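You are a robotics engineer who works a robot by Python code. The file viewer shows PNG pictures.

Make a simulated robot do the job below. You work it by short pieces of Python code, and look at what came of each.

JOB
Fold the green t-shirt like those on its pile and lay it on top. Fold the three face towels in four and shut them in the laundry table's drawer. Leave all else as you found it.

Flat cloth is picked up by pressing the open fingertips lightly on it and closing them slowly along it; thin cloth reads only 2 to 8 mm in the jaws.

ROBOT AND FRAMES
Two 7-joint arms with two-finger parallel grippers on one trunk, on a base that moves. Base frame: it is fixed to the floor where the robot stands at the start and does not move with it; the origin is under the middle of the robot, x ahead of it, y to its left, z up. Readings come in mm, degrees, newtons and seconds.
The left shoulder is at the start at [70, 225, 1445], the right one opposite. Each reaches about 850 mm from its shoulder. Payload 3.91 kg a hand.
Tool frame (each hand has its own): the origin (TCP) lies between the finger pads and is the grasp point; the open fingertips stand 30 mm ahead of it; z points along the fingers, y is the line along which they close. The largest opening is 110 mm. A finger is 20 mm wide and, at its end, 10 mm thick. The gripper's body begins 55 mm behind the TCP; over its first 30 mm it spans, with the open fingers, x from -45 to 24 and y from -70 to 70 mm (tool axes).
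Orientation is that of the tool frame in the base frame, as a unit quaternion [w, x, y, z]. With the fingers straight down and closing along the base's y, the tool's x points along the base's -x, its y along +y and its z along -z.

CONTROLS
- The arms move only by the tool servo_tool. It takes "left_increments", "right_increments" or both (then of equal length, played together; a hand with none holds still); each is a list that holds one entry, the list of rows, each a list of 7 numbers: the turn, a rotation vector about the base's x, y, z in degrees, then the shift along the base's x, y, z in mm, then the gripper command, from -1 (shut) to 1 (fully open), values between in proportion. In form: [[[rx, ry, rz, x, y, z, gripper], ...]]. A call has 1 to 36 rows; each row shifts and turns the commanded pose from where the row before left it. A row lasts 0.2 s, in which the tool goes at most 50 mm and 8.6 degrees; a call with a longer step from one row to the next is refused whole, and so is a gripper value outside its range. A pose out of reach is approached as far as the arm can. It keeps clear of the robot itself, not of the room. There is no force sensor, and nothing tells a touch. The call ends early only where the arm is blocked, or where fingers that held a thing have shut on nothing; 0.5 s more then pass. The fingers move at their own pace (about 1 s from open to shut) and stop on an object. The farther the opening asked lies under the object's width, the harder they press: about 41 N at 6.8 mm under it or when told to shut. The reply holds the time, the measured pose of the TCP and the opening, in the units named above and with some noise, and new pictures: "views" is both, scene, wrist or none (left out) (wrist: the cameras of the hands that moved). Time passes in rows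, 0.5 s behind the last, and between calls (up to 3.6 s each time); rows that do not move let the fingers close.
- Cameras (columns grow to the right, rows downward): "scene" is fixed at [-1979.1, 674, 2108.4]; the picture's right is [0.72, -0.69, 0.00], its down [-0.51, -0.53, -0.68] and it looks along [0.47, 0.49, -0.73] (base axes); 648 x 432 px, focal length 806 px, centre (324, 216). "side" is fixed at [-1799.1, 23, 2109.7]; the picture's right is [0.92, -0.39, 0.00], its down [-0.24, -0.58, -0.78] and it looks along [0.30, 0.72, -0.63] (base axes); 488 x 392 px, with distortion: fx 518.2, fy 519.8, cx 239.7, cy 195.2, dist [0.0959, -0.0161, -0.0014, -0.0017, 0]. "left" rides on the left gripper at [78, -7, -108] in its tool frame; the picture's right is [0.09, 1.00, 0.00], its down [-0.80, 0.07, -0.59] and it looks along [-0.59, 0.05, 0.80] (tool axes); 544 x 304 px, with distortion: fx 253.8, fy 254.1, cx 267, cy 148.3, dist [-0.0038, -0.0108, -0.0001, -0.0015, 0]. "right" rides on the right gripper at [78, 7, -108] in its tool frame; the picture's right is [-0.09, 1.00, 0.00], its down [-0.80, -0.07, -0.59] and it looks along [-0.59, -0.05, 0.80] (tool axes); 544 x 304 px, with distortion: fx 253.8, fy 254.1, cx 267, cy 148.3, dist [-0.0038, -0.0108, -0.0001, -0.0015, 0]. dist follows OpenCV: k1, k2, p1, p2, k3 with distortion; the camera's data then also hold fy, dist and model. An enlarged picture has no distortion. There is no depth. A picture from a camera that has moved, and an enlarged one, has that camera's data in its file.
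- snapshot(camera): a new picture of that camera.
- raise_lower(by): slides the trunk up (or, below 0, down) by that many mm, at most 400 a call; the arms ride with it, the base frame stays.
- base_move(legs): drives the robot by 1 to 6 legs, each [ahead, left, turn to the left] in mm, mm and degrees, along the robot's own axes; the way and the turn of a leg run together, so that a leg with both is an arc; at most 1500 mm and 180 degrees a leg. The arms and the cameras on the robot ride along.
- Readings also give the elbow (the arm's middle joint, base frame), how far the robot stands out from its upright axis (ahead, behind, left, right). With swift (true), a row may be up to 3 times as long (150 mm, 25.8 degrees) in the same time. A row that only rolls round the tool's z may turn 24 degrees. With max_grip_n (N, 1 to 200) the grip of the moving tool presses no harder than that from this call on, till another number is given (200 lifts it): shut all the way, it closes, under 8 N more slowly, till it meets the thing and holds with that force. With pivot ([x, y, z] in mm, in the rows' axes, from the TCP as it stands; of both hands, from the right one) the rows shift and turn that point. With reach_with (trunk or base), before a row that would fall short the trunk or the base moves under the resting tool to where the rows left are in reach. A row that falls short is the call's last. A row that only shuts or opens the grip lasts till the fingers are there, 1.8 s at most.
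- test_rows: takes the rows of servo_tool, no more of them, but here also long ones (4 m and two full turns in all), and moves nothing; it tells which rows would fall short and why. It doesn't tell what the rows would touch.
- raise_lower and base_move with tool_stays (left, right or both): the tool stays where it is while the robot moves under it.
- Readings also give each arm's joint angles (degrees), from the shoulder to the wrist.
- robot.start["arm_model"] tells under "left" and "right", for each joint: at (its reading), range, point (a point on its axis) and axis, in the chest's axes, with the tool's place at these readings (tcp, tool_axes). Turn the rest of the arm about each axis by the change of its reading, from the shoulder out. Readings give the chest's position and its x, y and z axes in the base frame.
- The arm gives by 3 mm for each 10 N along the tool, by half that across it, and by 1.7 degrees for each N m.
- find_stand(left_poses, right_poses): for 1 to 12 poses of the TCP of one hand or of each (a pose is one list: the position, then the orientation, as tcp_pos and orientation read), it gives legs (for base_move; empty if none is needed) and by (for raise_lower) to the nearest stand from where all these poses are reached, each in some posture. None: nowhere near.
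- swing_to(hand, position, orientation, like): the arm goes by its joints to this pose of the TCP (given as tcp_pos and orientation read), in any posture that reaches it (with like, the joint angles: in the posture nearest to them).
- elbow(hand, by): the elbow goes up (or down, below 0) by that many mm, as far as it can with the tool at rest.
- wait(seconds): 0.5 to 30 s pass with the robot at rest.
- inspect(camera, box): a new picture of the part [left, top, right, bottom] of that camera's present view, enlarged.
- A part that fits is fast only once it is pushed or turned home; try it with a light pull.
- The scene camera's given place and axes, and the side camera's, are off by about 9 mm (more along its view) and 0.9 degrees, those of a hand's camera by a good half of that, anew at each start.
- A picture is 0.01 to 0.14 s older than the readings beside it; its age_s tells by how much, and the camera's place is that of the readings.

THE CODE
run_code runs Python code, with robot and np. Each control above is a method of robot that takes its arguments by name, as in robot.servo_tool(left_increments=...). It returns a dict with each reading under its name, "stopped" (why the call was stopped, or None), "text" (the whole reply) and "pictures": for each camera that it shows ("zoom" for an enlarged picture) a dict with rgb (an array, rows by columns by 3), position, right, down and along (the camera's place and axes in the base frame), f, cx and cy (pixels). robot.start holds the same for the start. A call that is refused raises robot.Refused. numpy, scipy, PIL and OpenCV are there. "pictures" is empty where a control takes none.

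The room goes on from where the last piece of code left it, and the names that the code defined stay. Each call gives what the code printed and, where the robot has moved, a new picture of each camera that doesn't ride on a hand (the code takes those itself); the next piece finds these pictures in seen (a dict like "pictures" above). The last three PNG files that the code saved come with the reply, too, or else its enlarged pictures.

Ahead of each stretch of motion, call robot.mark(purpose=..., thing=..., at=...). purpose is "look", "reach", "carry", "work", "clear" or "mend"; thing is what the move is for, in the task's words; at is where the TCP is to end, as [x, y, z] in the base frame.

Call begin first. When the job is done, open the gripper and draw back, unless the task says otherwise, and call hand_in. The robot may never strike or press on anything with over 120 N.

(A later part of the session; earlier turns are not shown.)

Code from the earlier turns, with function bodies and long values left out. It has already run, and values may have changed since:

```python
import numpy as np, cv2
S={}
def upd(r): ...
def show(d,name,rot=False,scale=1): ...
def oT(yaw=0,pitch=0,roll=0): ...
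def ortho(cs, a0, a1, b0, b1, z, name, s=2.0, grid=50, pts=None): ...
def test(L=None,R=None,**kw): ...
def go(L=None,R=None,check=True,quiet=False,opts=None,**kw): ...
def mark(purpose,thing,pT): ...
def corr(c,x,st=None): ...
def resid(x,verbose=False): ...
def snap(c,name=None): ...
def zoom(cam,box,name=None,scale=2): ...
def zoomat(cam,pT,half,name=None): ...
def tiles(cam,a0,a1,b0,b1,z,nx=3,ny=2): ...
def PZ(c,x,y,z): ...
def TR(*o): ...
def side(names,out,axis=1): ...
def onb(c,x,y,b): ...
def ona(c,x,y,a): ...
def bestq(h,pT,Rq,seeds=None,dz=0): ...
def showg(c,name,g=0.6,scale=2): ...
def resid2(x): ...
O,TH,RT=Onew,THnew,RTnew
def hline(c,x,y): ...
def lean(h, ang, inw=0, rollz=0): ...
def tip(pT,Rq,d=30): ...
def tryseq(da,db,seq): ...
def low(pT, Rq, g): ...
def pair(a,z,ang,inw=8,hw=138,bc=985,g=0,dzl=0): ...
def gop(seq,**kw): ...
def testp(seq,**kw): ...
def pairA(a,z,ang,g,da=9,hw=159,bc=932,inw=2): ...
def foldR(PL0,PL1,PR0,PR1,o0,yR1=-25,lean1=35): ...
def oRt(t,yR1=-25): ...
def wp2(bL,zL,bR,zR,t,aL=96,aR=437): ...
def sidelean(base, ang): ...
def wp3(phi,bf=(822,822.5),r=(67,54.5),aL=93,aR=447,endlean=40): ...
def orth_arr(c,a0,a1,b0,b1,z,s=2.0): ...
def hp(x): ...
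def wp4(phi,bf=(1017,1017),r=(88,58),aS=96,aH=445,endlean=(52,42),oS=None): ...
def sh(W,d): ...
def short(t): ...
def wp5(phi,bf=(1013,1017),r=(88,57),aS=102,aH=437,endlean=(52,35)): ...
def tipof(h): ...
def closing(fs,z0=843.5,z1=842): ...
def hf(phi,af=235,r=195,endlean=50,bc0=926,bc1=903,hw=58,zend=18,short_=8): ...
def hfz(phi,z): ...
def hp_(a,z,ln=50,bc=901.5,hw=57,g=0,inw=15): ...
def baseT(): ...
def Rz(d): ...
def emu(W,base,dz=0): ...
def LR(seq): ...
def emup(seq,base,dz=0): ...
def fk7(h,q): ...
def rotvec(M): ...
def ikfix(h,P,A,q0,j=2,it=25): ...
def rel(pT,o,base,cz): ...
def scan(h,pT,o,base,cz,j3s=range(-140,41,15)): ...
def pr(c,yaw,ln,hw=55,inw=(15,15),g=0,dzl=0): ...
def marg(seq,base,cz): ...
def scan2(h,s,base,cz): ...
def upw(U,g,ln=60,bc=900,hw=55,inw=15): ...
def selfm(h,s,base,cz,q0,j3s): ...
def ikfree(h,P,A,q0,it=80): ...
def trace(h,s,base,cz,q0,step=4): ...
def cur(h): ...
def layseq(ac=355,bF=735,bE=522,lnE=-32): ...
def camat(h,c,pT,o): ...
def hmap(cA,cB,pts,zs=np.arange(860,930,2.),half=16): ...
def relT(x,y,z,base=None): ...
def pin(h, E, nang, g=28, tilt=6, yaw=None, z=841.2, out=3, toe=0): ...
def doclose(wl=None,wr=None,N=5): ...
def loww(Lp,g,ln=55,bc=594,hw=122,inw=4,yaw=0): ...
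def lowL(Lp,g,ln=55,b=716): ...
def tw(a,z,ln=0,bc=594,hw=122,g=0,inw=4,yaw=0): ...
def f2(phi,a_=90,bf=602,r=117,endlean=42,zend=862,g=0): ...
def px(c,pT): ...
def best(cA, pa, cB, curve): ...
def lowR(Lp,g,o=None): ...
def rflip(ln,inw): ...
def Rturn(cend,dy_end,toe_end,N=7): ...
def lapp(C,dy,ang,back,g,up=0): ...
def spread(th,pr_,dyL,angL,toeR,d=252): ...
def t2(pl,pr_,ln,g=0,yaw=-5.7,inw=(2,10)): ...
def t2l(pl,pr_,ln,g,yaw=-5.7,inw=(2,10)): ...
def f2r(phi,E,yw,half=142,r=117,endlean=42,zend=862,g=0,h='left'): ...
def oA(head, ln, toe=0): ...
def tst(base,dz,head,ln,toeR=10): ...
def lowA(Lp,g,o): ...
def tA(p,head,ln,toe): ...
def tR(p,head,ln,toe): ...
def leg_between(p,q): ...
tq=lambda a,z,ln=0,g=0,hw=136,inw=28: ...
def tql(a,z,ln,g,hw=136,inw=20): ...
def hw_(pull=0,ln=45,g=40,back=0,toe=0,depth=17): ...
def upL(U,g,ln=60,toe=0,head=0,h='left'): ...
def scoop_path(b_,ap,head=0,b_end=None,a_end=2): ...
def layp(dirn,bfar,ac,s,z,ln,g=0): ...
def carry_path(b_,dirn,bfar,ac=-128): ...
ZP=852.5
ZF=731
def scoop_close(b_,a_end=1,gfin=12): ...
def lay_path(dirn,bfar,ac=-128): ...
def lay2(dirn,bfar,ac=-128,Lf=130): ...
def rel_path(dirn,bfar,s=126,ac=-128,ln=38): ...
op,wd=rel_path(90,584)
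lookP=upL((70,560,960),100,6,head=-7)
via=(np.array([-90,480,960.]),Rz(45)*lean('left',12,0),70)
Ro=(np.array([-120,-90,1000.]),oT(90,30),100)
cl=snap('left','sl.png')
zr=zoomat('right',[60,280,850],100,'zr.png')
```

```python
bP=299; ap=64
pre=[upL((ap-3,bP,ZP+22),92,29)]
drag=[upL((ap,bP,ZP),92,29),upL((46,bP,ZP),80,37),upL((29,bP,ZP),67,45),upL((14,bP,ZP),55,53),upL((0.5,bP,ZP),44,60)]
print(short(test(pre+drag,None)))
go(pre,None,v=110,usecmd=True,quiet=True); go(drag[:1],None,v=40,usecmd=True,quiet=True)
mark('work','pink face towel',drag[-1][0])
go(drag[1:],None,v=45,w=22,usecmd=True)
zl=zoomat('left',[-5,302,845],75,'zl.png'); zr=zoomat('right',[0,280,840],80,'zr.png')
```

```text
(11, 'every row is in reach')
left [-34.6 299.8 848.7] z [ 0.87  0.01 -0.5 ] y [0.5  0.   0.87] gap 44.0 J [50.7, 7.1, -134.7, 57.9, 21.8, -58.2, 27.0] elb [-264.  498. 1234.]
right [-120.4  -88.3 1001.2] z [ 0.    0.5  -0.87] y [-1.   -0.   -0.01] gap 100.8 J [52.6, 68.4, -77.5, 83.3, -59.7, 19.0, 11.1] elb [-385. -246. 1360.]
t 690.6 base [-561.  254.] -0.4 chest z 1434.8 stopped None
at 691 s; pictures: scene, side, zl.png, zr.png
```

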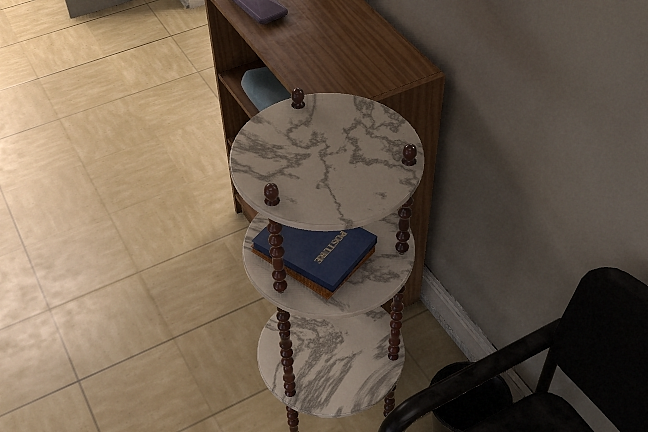

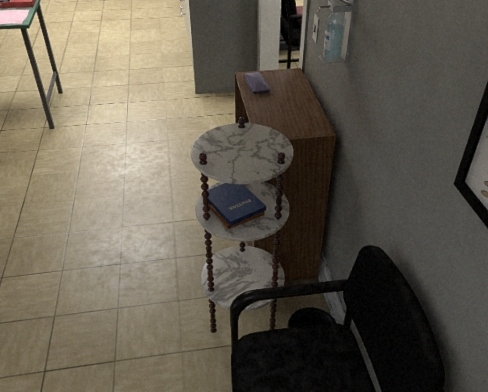

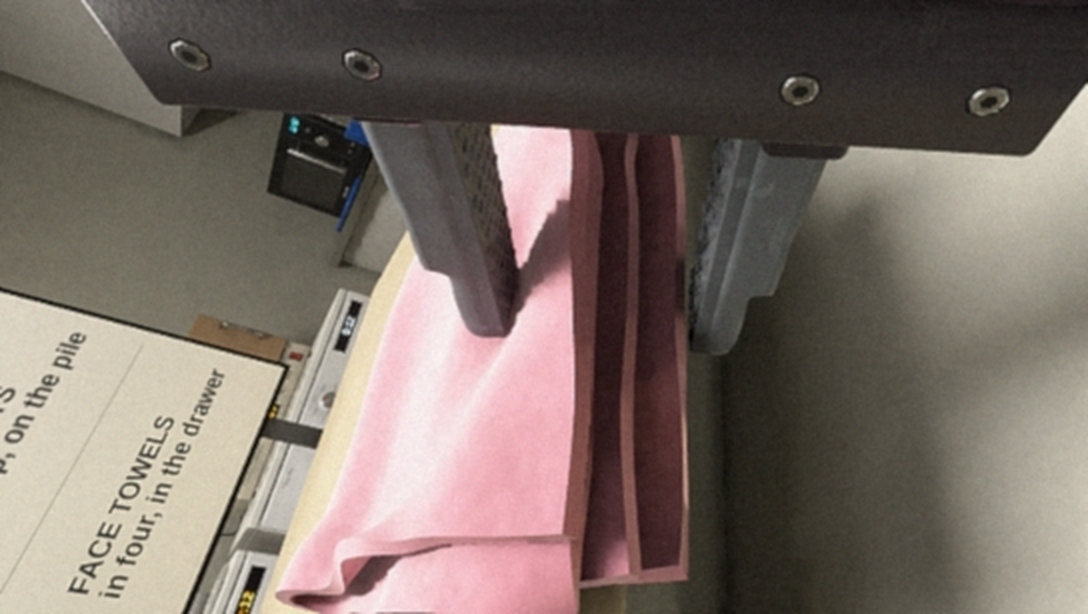

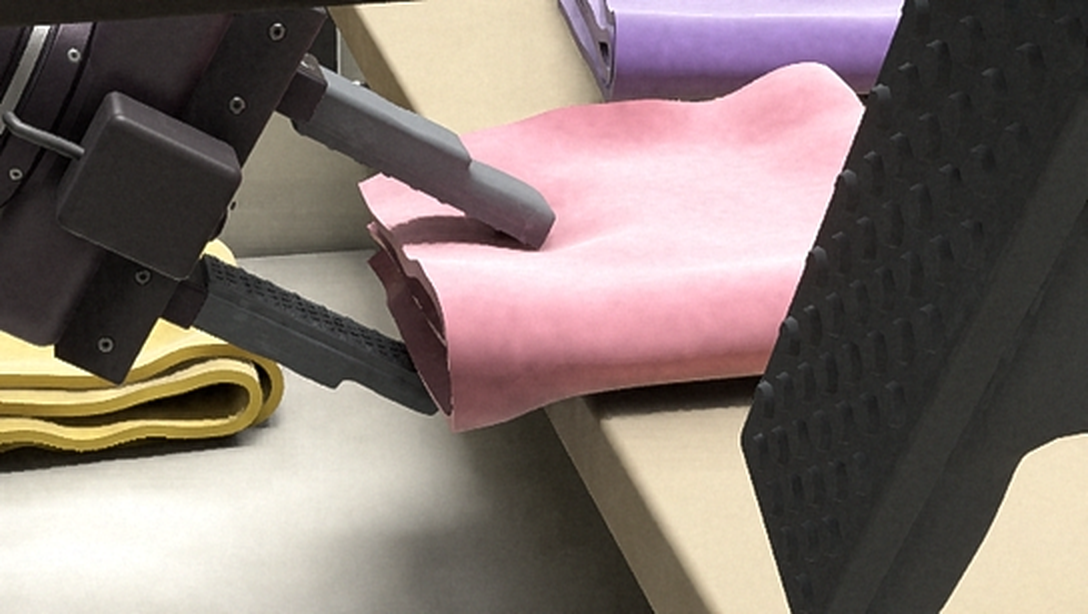

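```python
scoop_close(bP,0.5)
zl=zoomat('left',[-5,302,850],60,'zl.png')
print(S['left_finger_gap'])
```

```text
left [-27.8 299.7 865.7] z [ 0.86  0.   -0.5 ] y [0.5  0.   0.86] gap 10.8 J [52.7, 9.7, -132.4, 62.5, 22.5, -58.6, 23.7] elb [-258.  511. 1243.]
right [-120.3  -88.3 1001.1] z [ 0.    0.5  -0.87] y [-1. -0. -0.] gap 100.8 J [52.6, 68.5, -77.5, 83.4, -59.8, 19.0, 11.1] elb [-385. -246. 1360.]
t 693.0 base [-561.  254.] -0.4 chest z 1434.1 stopped None
10.8
at 693 s; pictures: scene, side, zl.png
```

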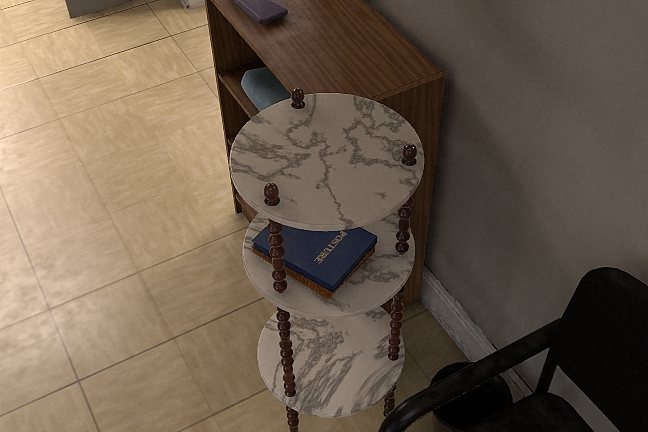

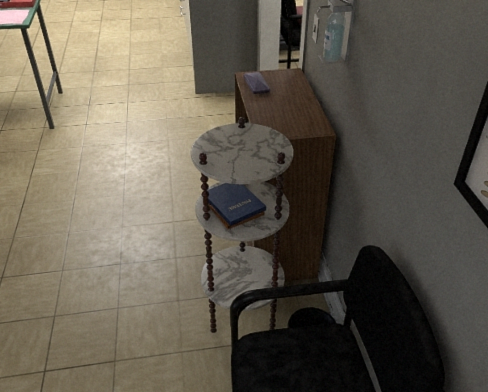

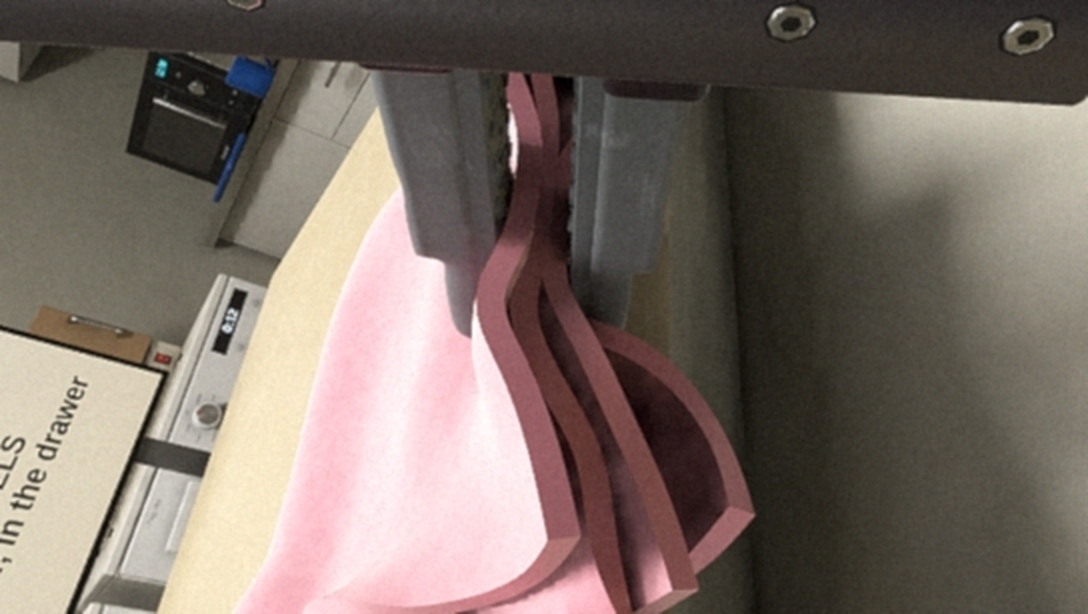

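```python
ac=-123; bf=109
cp=carry_path(bP,-90,bf,ac); lp=lay2(-90,bf,ac,Lf=116)
Ro=(np.array([-120,-130,1000.]),oT(90,22),100)
W=cp+[layp(-90,bf,ac,14,890,15)]
print(short(test(W+lp,[Ro]*(len(W)+len(lp)))))
mark('carry','pink face towel',lp[-1][0])
go(W,[Ro]*len(W),v=130,usecmd=True)
upd(robot.wait(seconds=0.5))
cl=snap('left','sl.png'); zr=zoomat('right',[-120,120,830],110,'zr.png')
```

```text
(30, 'every row is in reach')
left [-122.   131.4  919.1] z [-0.   -0.24 -0.97] y [ 0.   -0.97  0.24] gap 10.5 J [55.3, -1.3, -90.1, 57.5, -57.8, -20.2, -41.3] elb [-241.  449. 1264.]
right [-120.  -129.  1000.9] z [-0.    0.38 -0.93] y [-1. -0.  0.] gap 100.8 J [54.9, 69.5, -78.3, 82.1, -63.4, 13.0, 9.1] elb [-387. -248. 1367.]
t 698.0 base [-561.  254.] -0.4 chest z 1434.3 stopped None
at 699 s; pictures: scene, side, sl.png, zr.png
```

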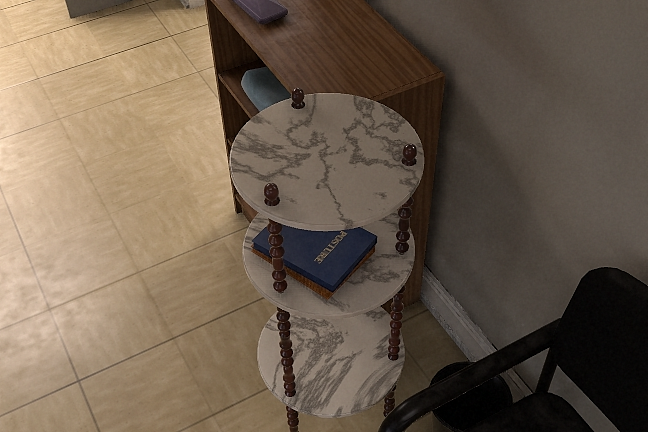

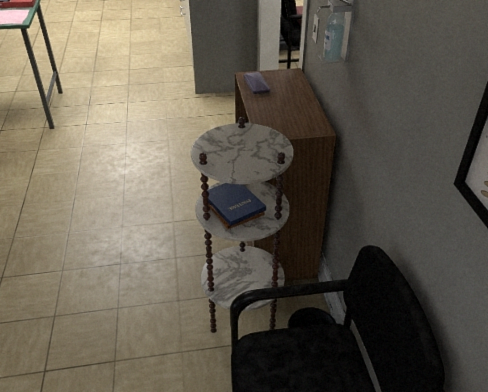

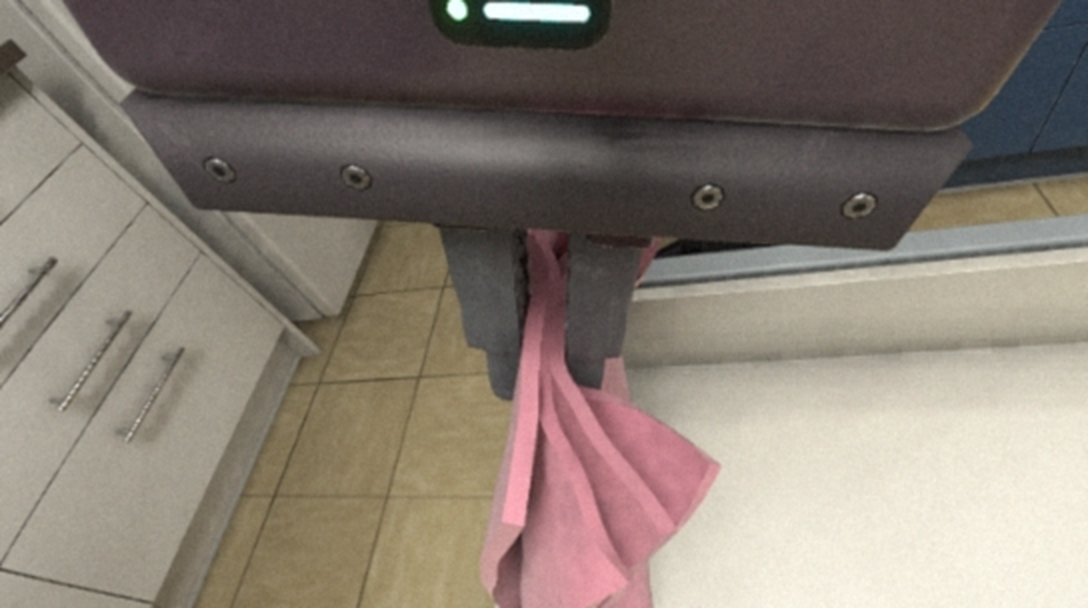

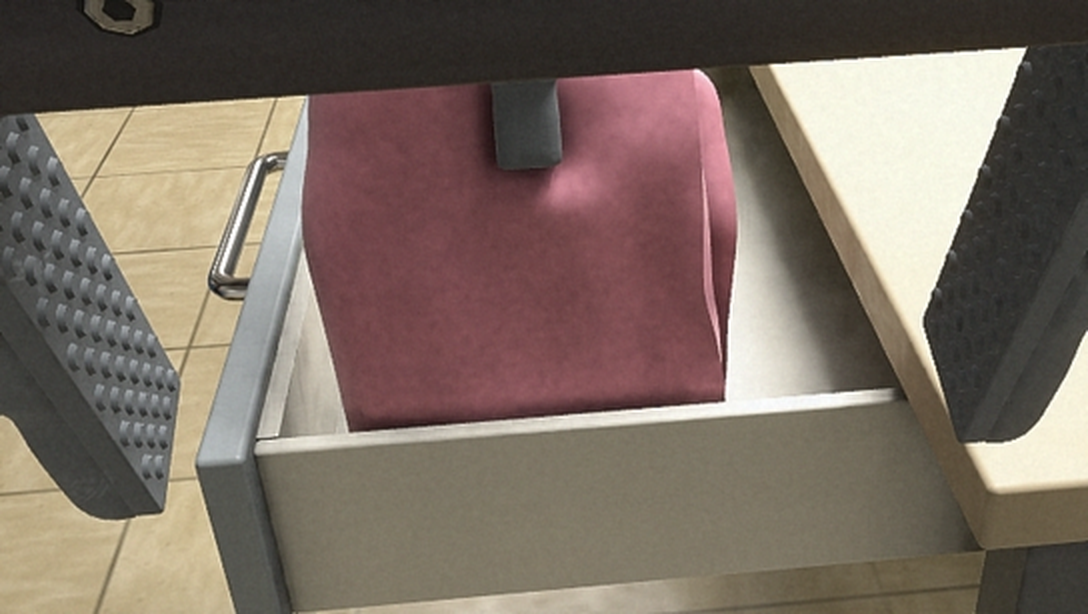

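```python
go(lp,None,v=90,usecmd=True)
cl=snap('left','sl.png'); zr=zoomat('right',[-120,190,760],110,'zr.png')
```

```text
left [-121.6  240.6  774.1] z [ 0.   -0.61 -0.79] y [ 0.   -0.79  0.61] gap 10.5 J [40.1, 7.8, -94.4, 34.6, -28.1, 17.4, -68.9] elb [-294.  496. 1204.]
right [-120.1 -128.6 1001.1] z [-0.    0.37 -0.93] y [-1. -0.  0.] gap 100.8 J [54.9, 69.5, -78.3, 81.8, -63.4, 13.1, 9.0] elb [-387. -248. 1367.]
t 702.3 base [-561.  254.] -0.4 chest z 1434.3 stopped None
at 703 s; pictures: scene, side, sl.png, zr.png
```

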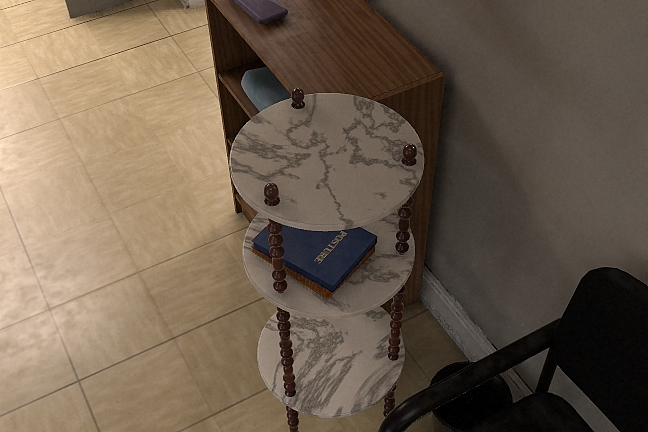

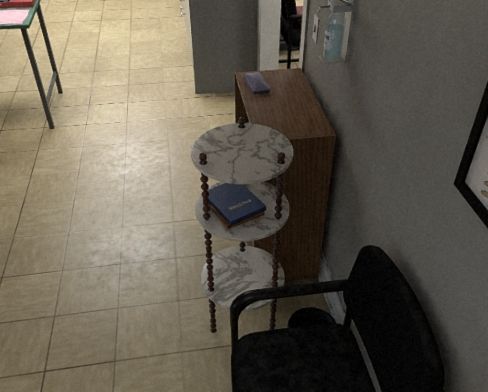

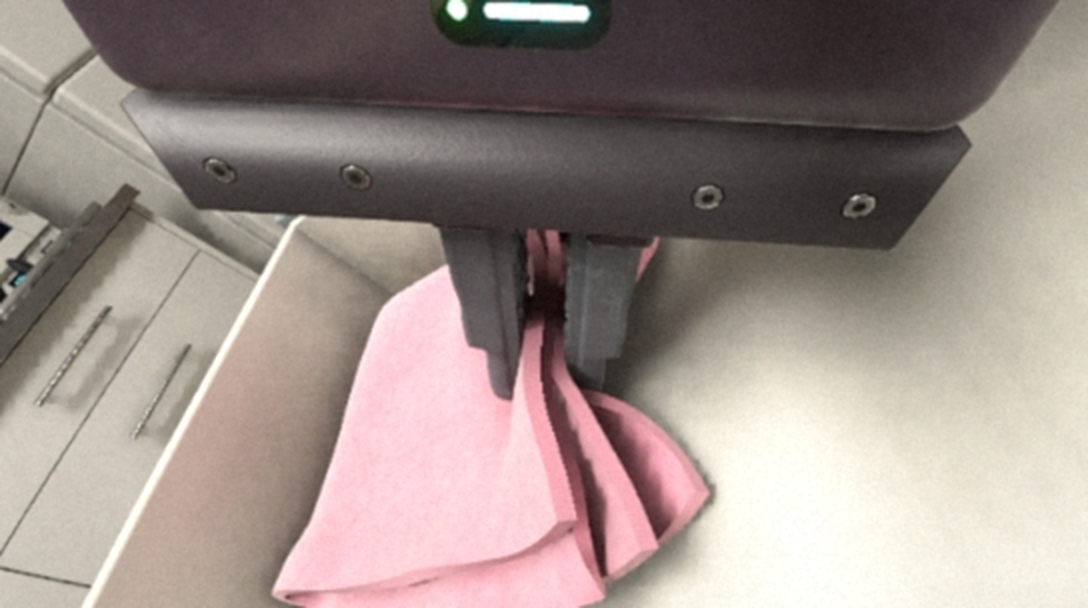

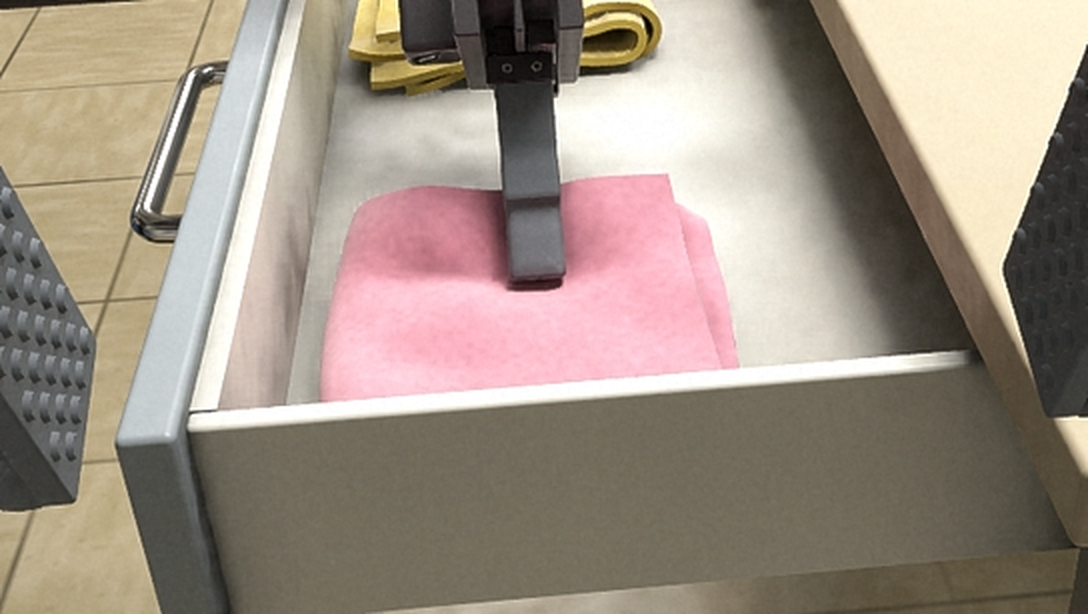

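```python
print('far',PZ(cl,385,303,750),PZ(cl,275,593,750),PZ(cl,345,420,746),'near',PZ(cl,710,490,733))
op,wd=rel_path(-90,bf,s=126*116/130,ac=ac)
via=(np.array([-90,380,950.]),Rz(-45)*lean('left',12,0),80)
lookP=upL((75,555,960),100,6,head=-7)
Ro=(np.array([-120,-70,1000.]),oT(90,34),100)
print(short(test(op+wd+[via,lookP],None)))
mark('clear','pink face towel',wd[-1][0])
go(op,None,n=[1,1,1],usecmd=True,ease=False,quiet=True)
go(wd[:2],None,v=60,usecmd=True,quiet=True,ease=False)
go(wd[2:],None,usecmd=True,quiet=True)
cl=snap('left','sl.png'); ortho([cl],-230,0,80,460,748,'ol.png'); show(cl,'sl.png',True,2)
```

```text
far [-194.7  109.1  750. ] [-61.6 102.  750. ] [-132.6  102.1  746. ] near [-85.6 266.2 733. ]
(22, 'every row is in reach')
at 706 s; pictures: scene, side, ol.png, sl.png
```

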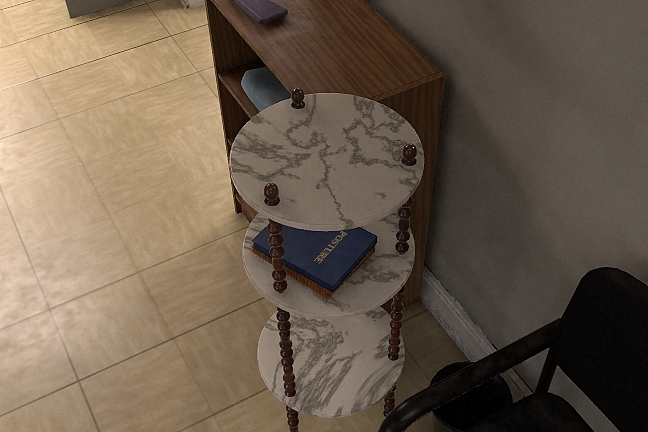

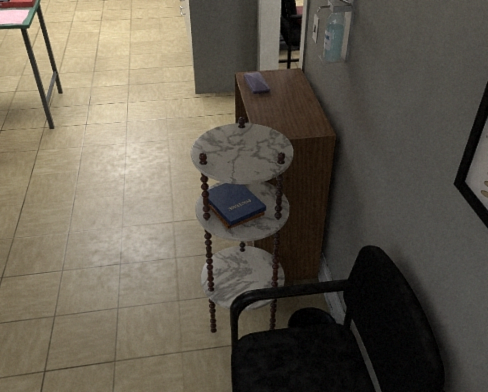

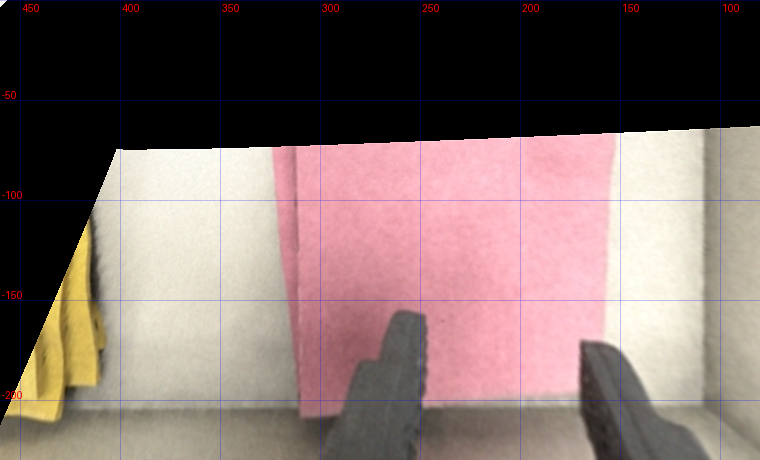

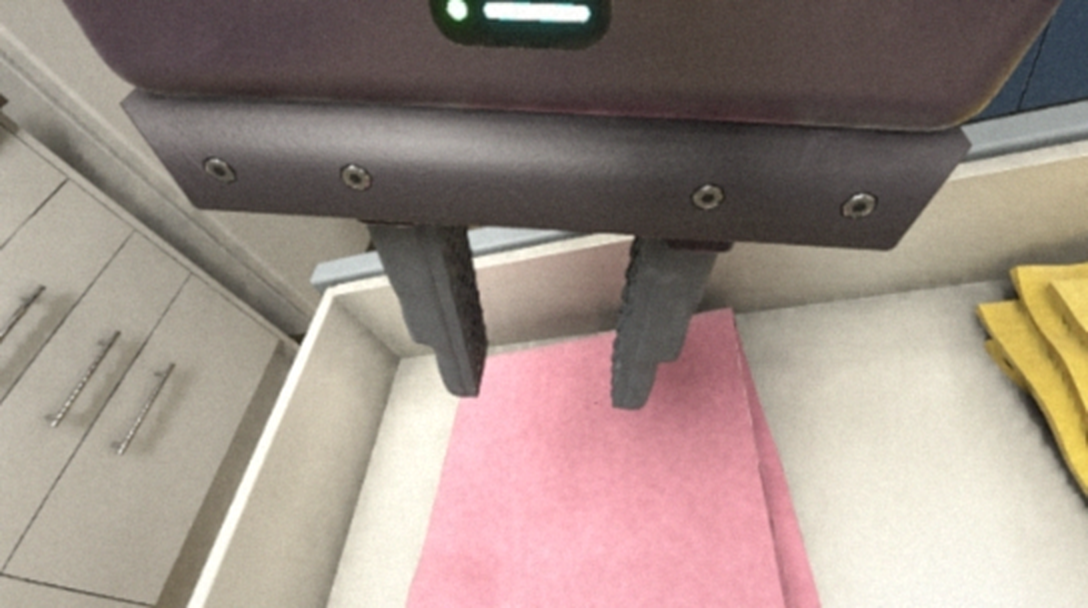

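```python
def pz(b_,z,ln=20,g=0,a_=-124):
    o=Rz(-90)*lean('left',ln,0); return (tip([a_,b_,z],o),o,g)
W=[pz(212,785),pz(208,747.5),pz(156,747.5),pz(158,790)]
print(short(test(W,None)))
mark('mend','pink face towel',W[2][0])
go(W[:1],None,v=120,quiet=True); go(W[1:2],None,v=50,usecmd=True,quiet=True); go(W[2:3],None,v=50,usecmd=True)
cl=snap('left','sl.png'); zr=zoomat('right',[-120,190,760],110,'zr.png')
```

```text
(8, 'every row is in reach')
left [-121.6  164.7  775.7] z [-0.   -0.34 -0.94] y [ 0.01 -0.94  0.34] gap 0.0 J [48.6, -15.0, -132.7, 23.3, -24.6, 16.3, -29.7] elb [-281.  384. 1236.]
right [-120.4 -128.7 1001.1] z [-0.    0.38 -0.93] y [-1. -0.  0.] gap 100.8 J [54.9, 69.4, -78.3, 81.8, -63.4, 13.0, 9.1] elb [-387. -248. 1367.]
t 711.1 base [-561.  254.] -0.4 chest z 1434.8 stopped None
at 711 s; pictures: scene, side, sl.png, zr.png
```

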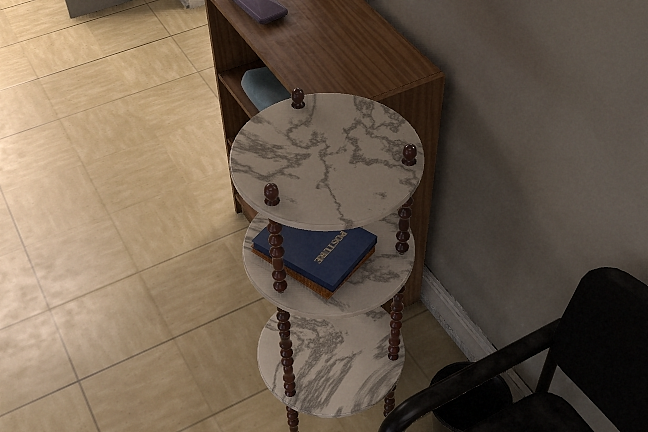

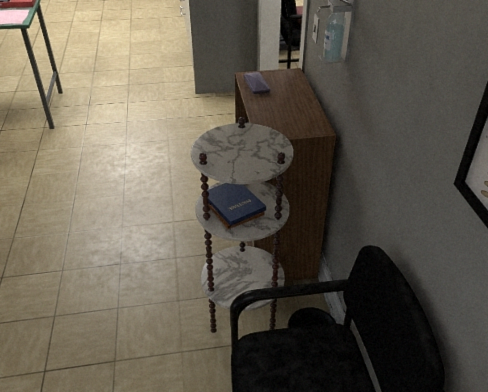

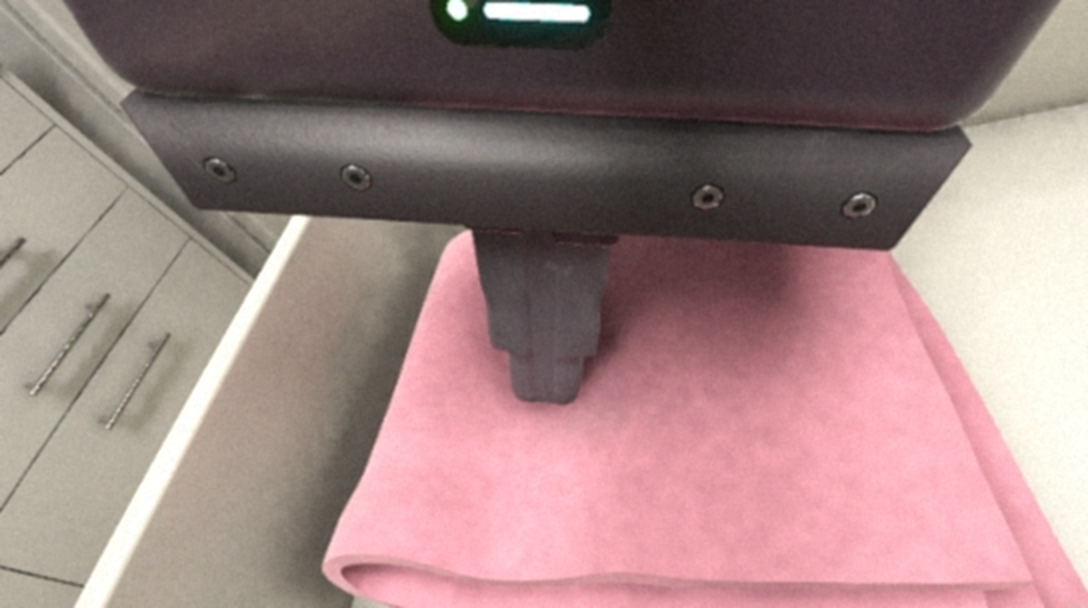

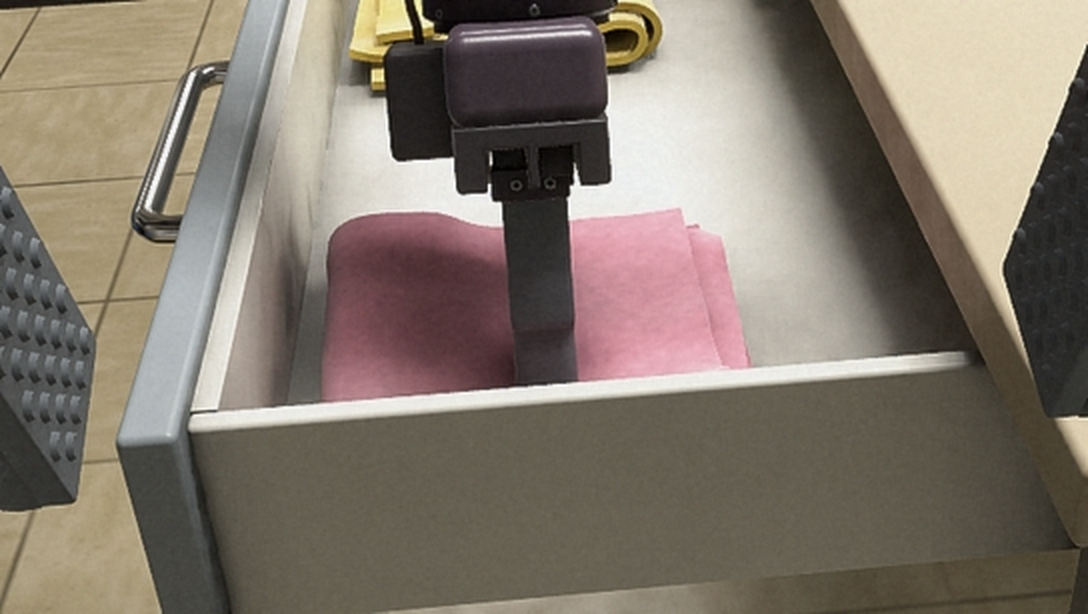

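```python
print('far',PZ(cl,443,250,748),PZ(cl,385,420,746),PZ(cl,325,565,748),'near top',PZ(cl,893,260,752),PZ(cl,1030,582,750),'near bottom',PZ(cl,950,340,735),PZ(cl,1080,600,735))
print('wall',PZ(cl,305,225,800),PZ(cl,90,605,800))
```

```text
far [-186.9  102.6  748. ] [-110.6   97.7  746. ] [-64.9  93.7 748. ] near top [-143.5  255.9  752. ] [-65.2 257.6 750. ] near bottom [-127.   267.3  735. ] [-64.5 270.4 735. ]
wall [-152.7   90.3  800. ] [-46.6  85.5 800. ]
at 711 s; pictures: none, as the robot has not moved
```

```python
mark('reach','purple face towel',[50,508,880])
Ro=(np.array([-120,-70,1000.]),oT(90,36),100)
W=[pz(160,800),(np.array([-100,330,940.]),Rz(-50)*lean('left',12,0),60),upL((85,555,955),104,6,head=-7)]
print(short(test(W,[(None,None,100),Ro,Ro])))
go(W,[(None,None,100),Ro,Ro],usecmd=True)
cl=snap('left','sl.png'); ortho([cl],-30,260,360,640,858,'ol.png'); show(cl,'sl.png',True,2); zr=zoomat('right',[-60,400,780],220,'zr.png')
```

```text
(16, 'every row is in reach')
left [ 31.9 560.1 977.8] z [ 0.1  -0.01 -0.99] y [ 0.99 -0.12  0.1 ] gap 104.0 J [75.3, 37.5, -104.1, 58.4, -58.4, 0.2, 16.3] elb [-246.  643. 1367.]
right [-120.3  -68.2 1001.2] z [ 0.    0.58 -0.81] y [-1.  0. -0.] gap 100.8 J [51.8, 67.8, -78.4, 82.7, -56.8, 24.6, 11.7] elb [-385. -245. 1357.]
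t 715.4 base [-561.  254.] -0.4 chest z 1435.1 stopped None
at 715 s; pictures: scene, side, ol.png, sl.png, zr.png
```

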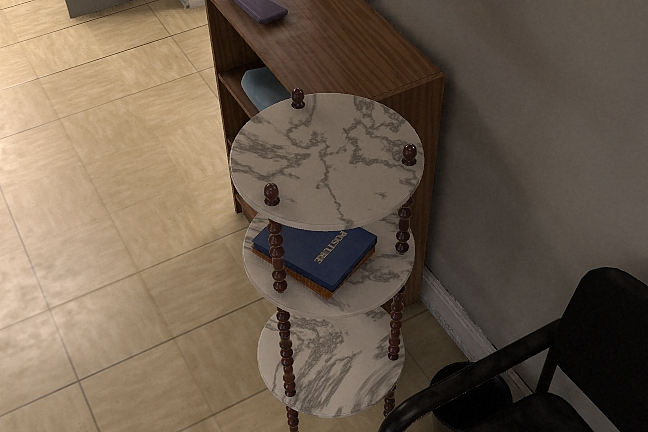

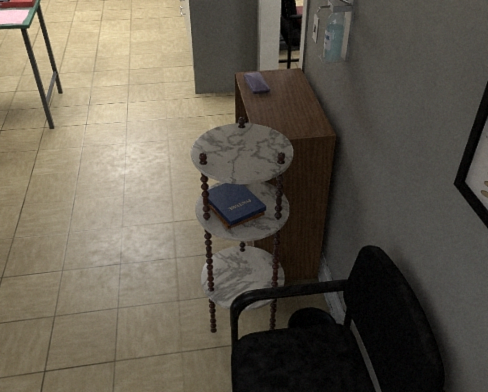

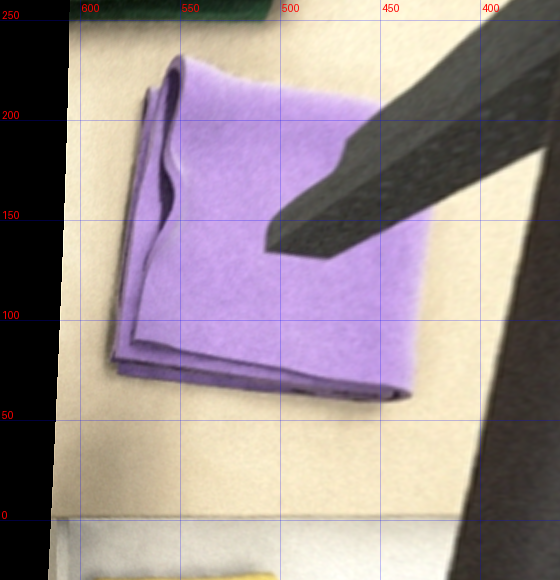

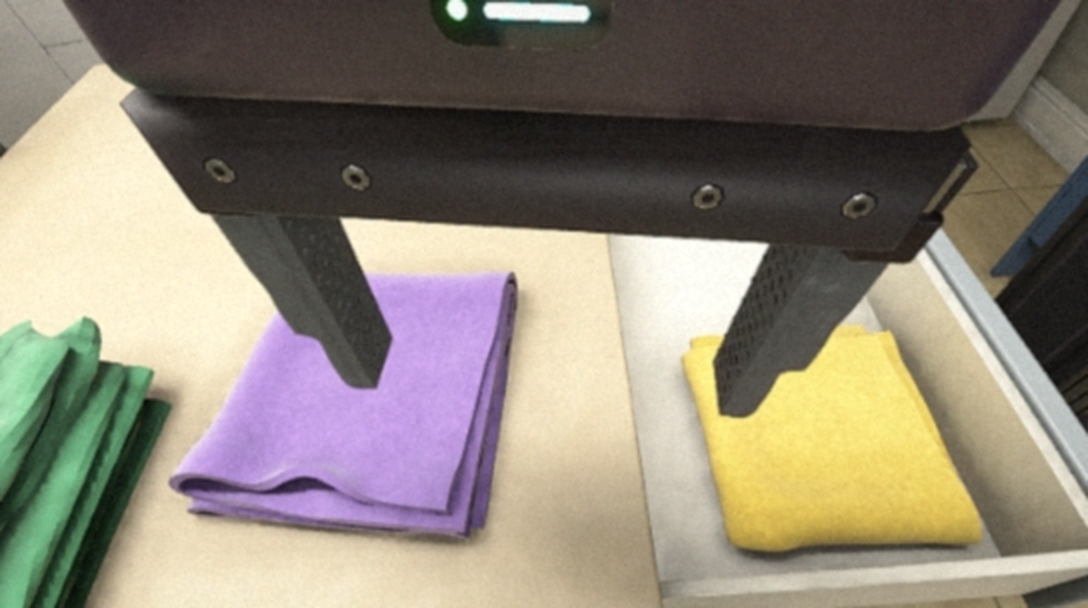

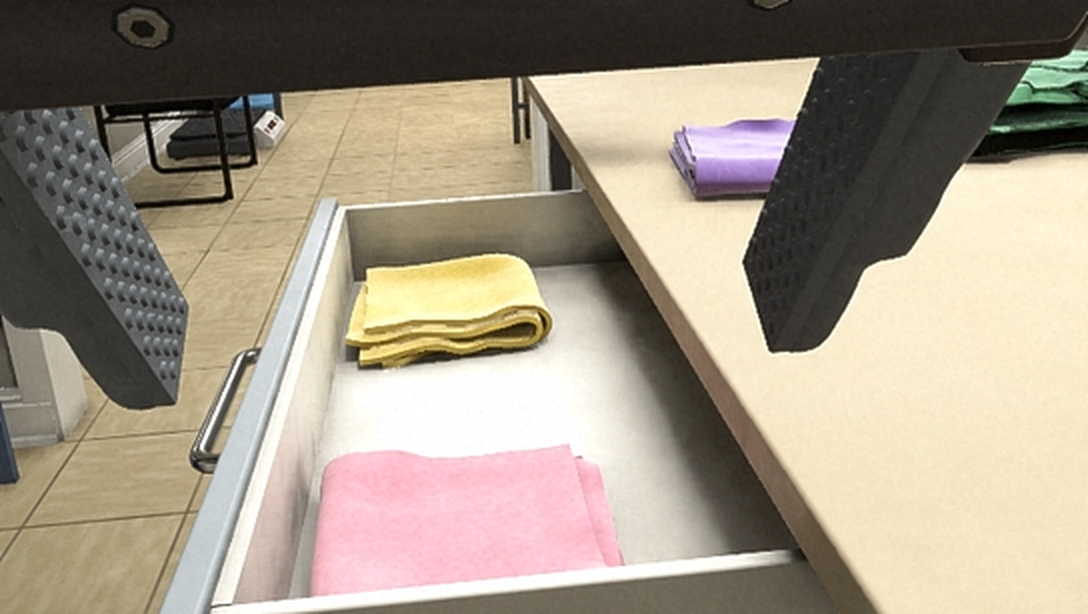

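```python
bU=510; hd_=-6
pre=[upL((105,bU,ZP+24),106,4,head=hd_)]
drag=[upL((106,bU,ZP),106,4,head=hd_),upL((88,bU+1,ZP),106,6,head=hd_),upL((74,bU+2,ZP),100,16,head=hd_),upL((60,bU+3,ZP),92,27,head=hd_),upL((45,bU+4,ZP),80,37,head=hd_),upL((29,bU+5,ZP),67,45,head=hd_),upL((14,bU+6,ZP),55,53,head=hd_),upL((0.5,bU+7,ZP),44,60,head=hd_)]
print(short(test(pre+drag,None)))
go(pre,None,v=110,usecmd=True,quiet=True); go(drag[:1],None,v=40,usecmd=True,quiet=True)
mark('work','purple face towel',drag[-1][0])
go(drag[1:],None,v=50,w=24,usecmd=True)
zl=zoomat('left',[-5,520,845],75,'zl.png'); zr=zoomat('right',[0,490,840],80,'zr.png')
```

```text
(16, 'every row is in reach')
left [-35.9 518.4 847.7] z [ 0.86 -0.1  -0.5 ] y [ 0.49 -0.05  0.87] gap 44.0 J [39.4, 39.1, -115.9, 62.8, 41.2, -22.9, -0.6] elb [-338.  651. 1240.]
right [-120.6  -68.4 1001.3] z [ 0.    0.58 -0.81] y [-1.  0. -0.] gap 100.8 J [51.9, 67.6, -78.4, 82.5, -57.0, 24.6, 11.6] elb [-384. -244. 1356.]
t 722.4 base [-561.  254.] -0.4 chest z 1434.4 stopped None
at 722 s; pictures: scene, side, zl.png, zr.png
```

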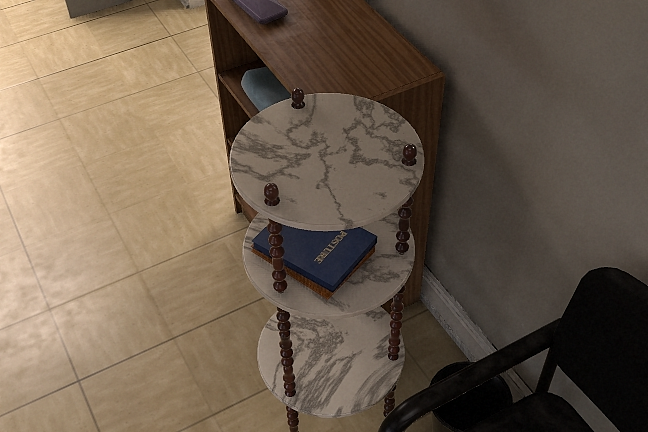

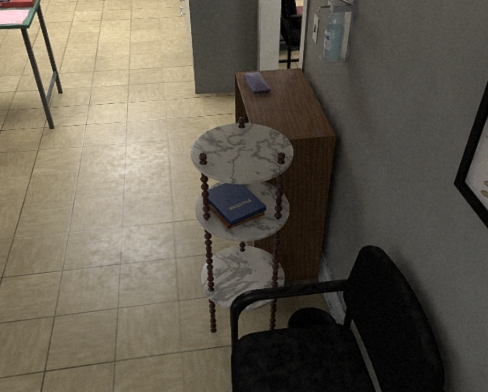

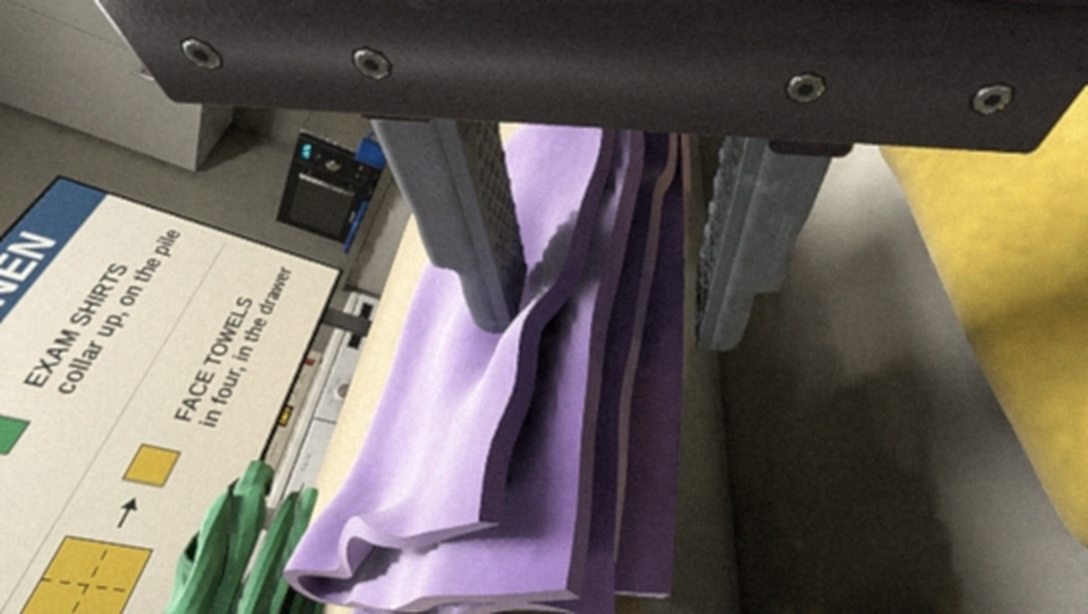

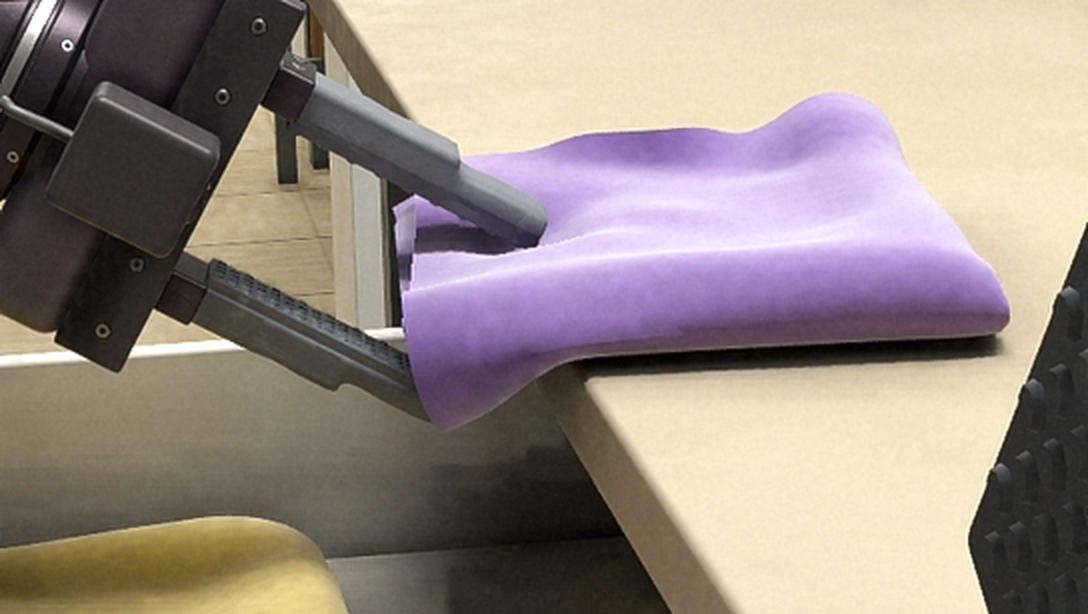

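```python
Ls=[upL((0.5,bU+7,ZP+dz),g,60,head=hd_) for g,dz in [(36,0),(28,0),(20,1),(12,3)]]; Ls+=[(Ls[-1][0],Ls[-1][1],0)]*2
go(Ls,None,n=[1]*6,usecmd=True,ease=False)
zl=zoomat('left',[-5,520,850],60,'zl.png')
```

```text
left [-27.1 518.1 864.5] z [ 0.86 -0.09 -0.5 ] y [ 0.5  -0.05  0.86] gap 10.0 J [42.8, 41.3, -116.9, 67.4, 39.3, -25.0, -0.9] elb [-332.  660. 1254.]
right [-120.7  -68.4 1001.3] z [ 0.    0.58 -0.81] y [-1.  0. -0.] gap 100.8 J [51.9, 67.7, -78.4, 82.5, -56.9, 24.6, 11.6] elb [-384. -244. 1356.]
t 724.4 base [-560.  254.] -0.4 chest z 1434.3 stopped None
at 724 s; pictures: scene, side, zl.png
```

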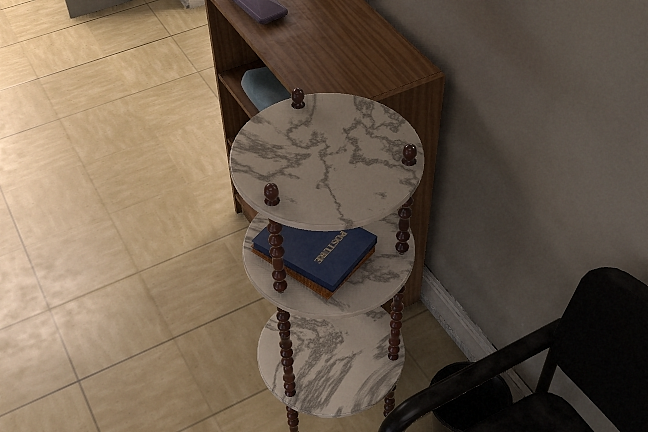

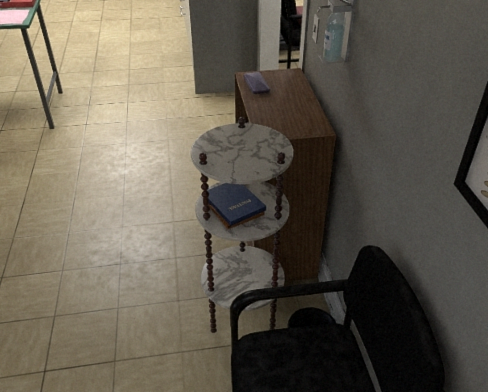

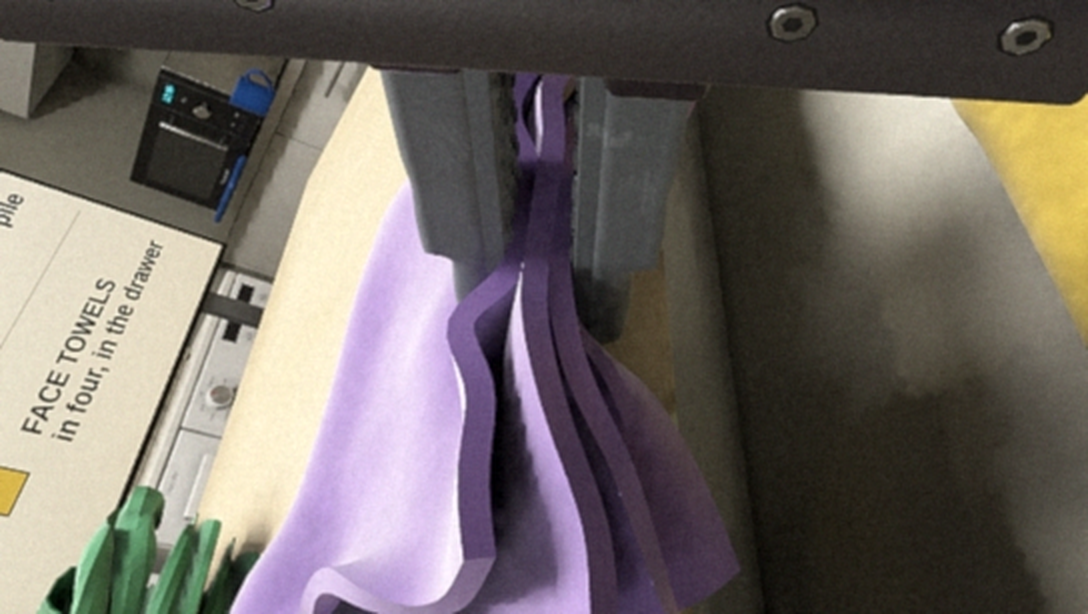

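```python
ac=-124; bf=266
o1=Rz(hd_)*lean('left',45,0); o2=Rz(-10)*lean('left',22,0); o3=Rz(-50)*lean('left',14,0)
W=[(tip([8,bU+6,900],o1),o1,0),(tip([15,bU,985],o2),o2,0),(tip([-75,400,980],o3),o3,0),layp(-90,bf,ac,14,930,14),layp(-90,bf,ac,14,885,14)]
lp=[layp(-90,bf,ac,s,z,ln) for s,z,ln in [(16,849,15),(45,821,19),(82,787,22),(104,764,24),(111,755,24)]]
Ro=(np.array([-120,-70,1000.]),oT(90,26),100)
print(short(test(W+lp,[Ro]*(len(W)+len(lp)))))
mark('carry','purple face towel',lp[-1][0])
go(W,[Ro]*len(W),v=130,usecmd=True,quiet=True)
cl=snap('left','sl.png'); zr=zoomat('right',[-120,270,810],120,'zr.png'); print(S['left_finger_gap'])
```

```text
(28, 'every row is in reach')
10.0
at 731 s; pictures: scene, side, sl.png, zr.png
```

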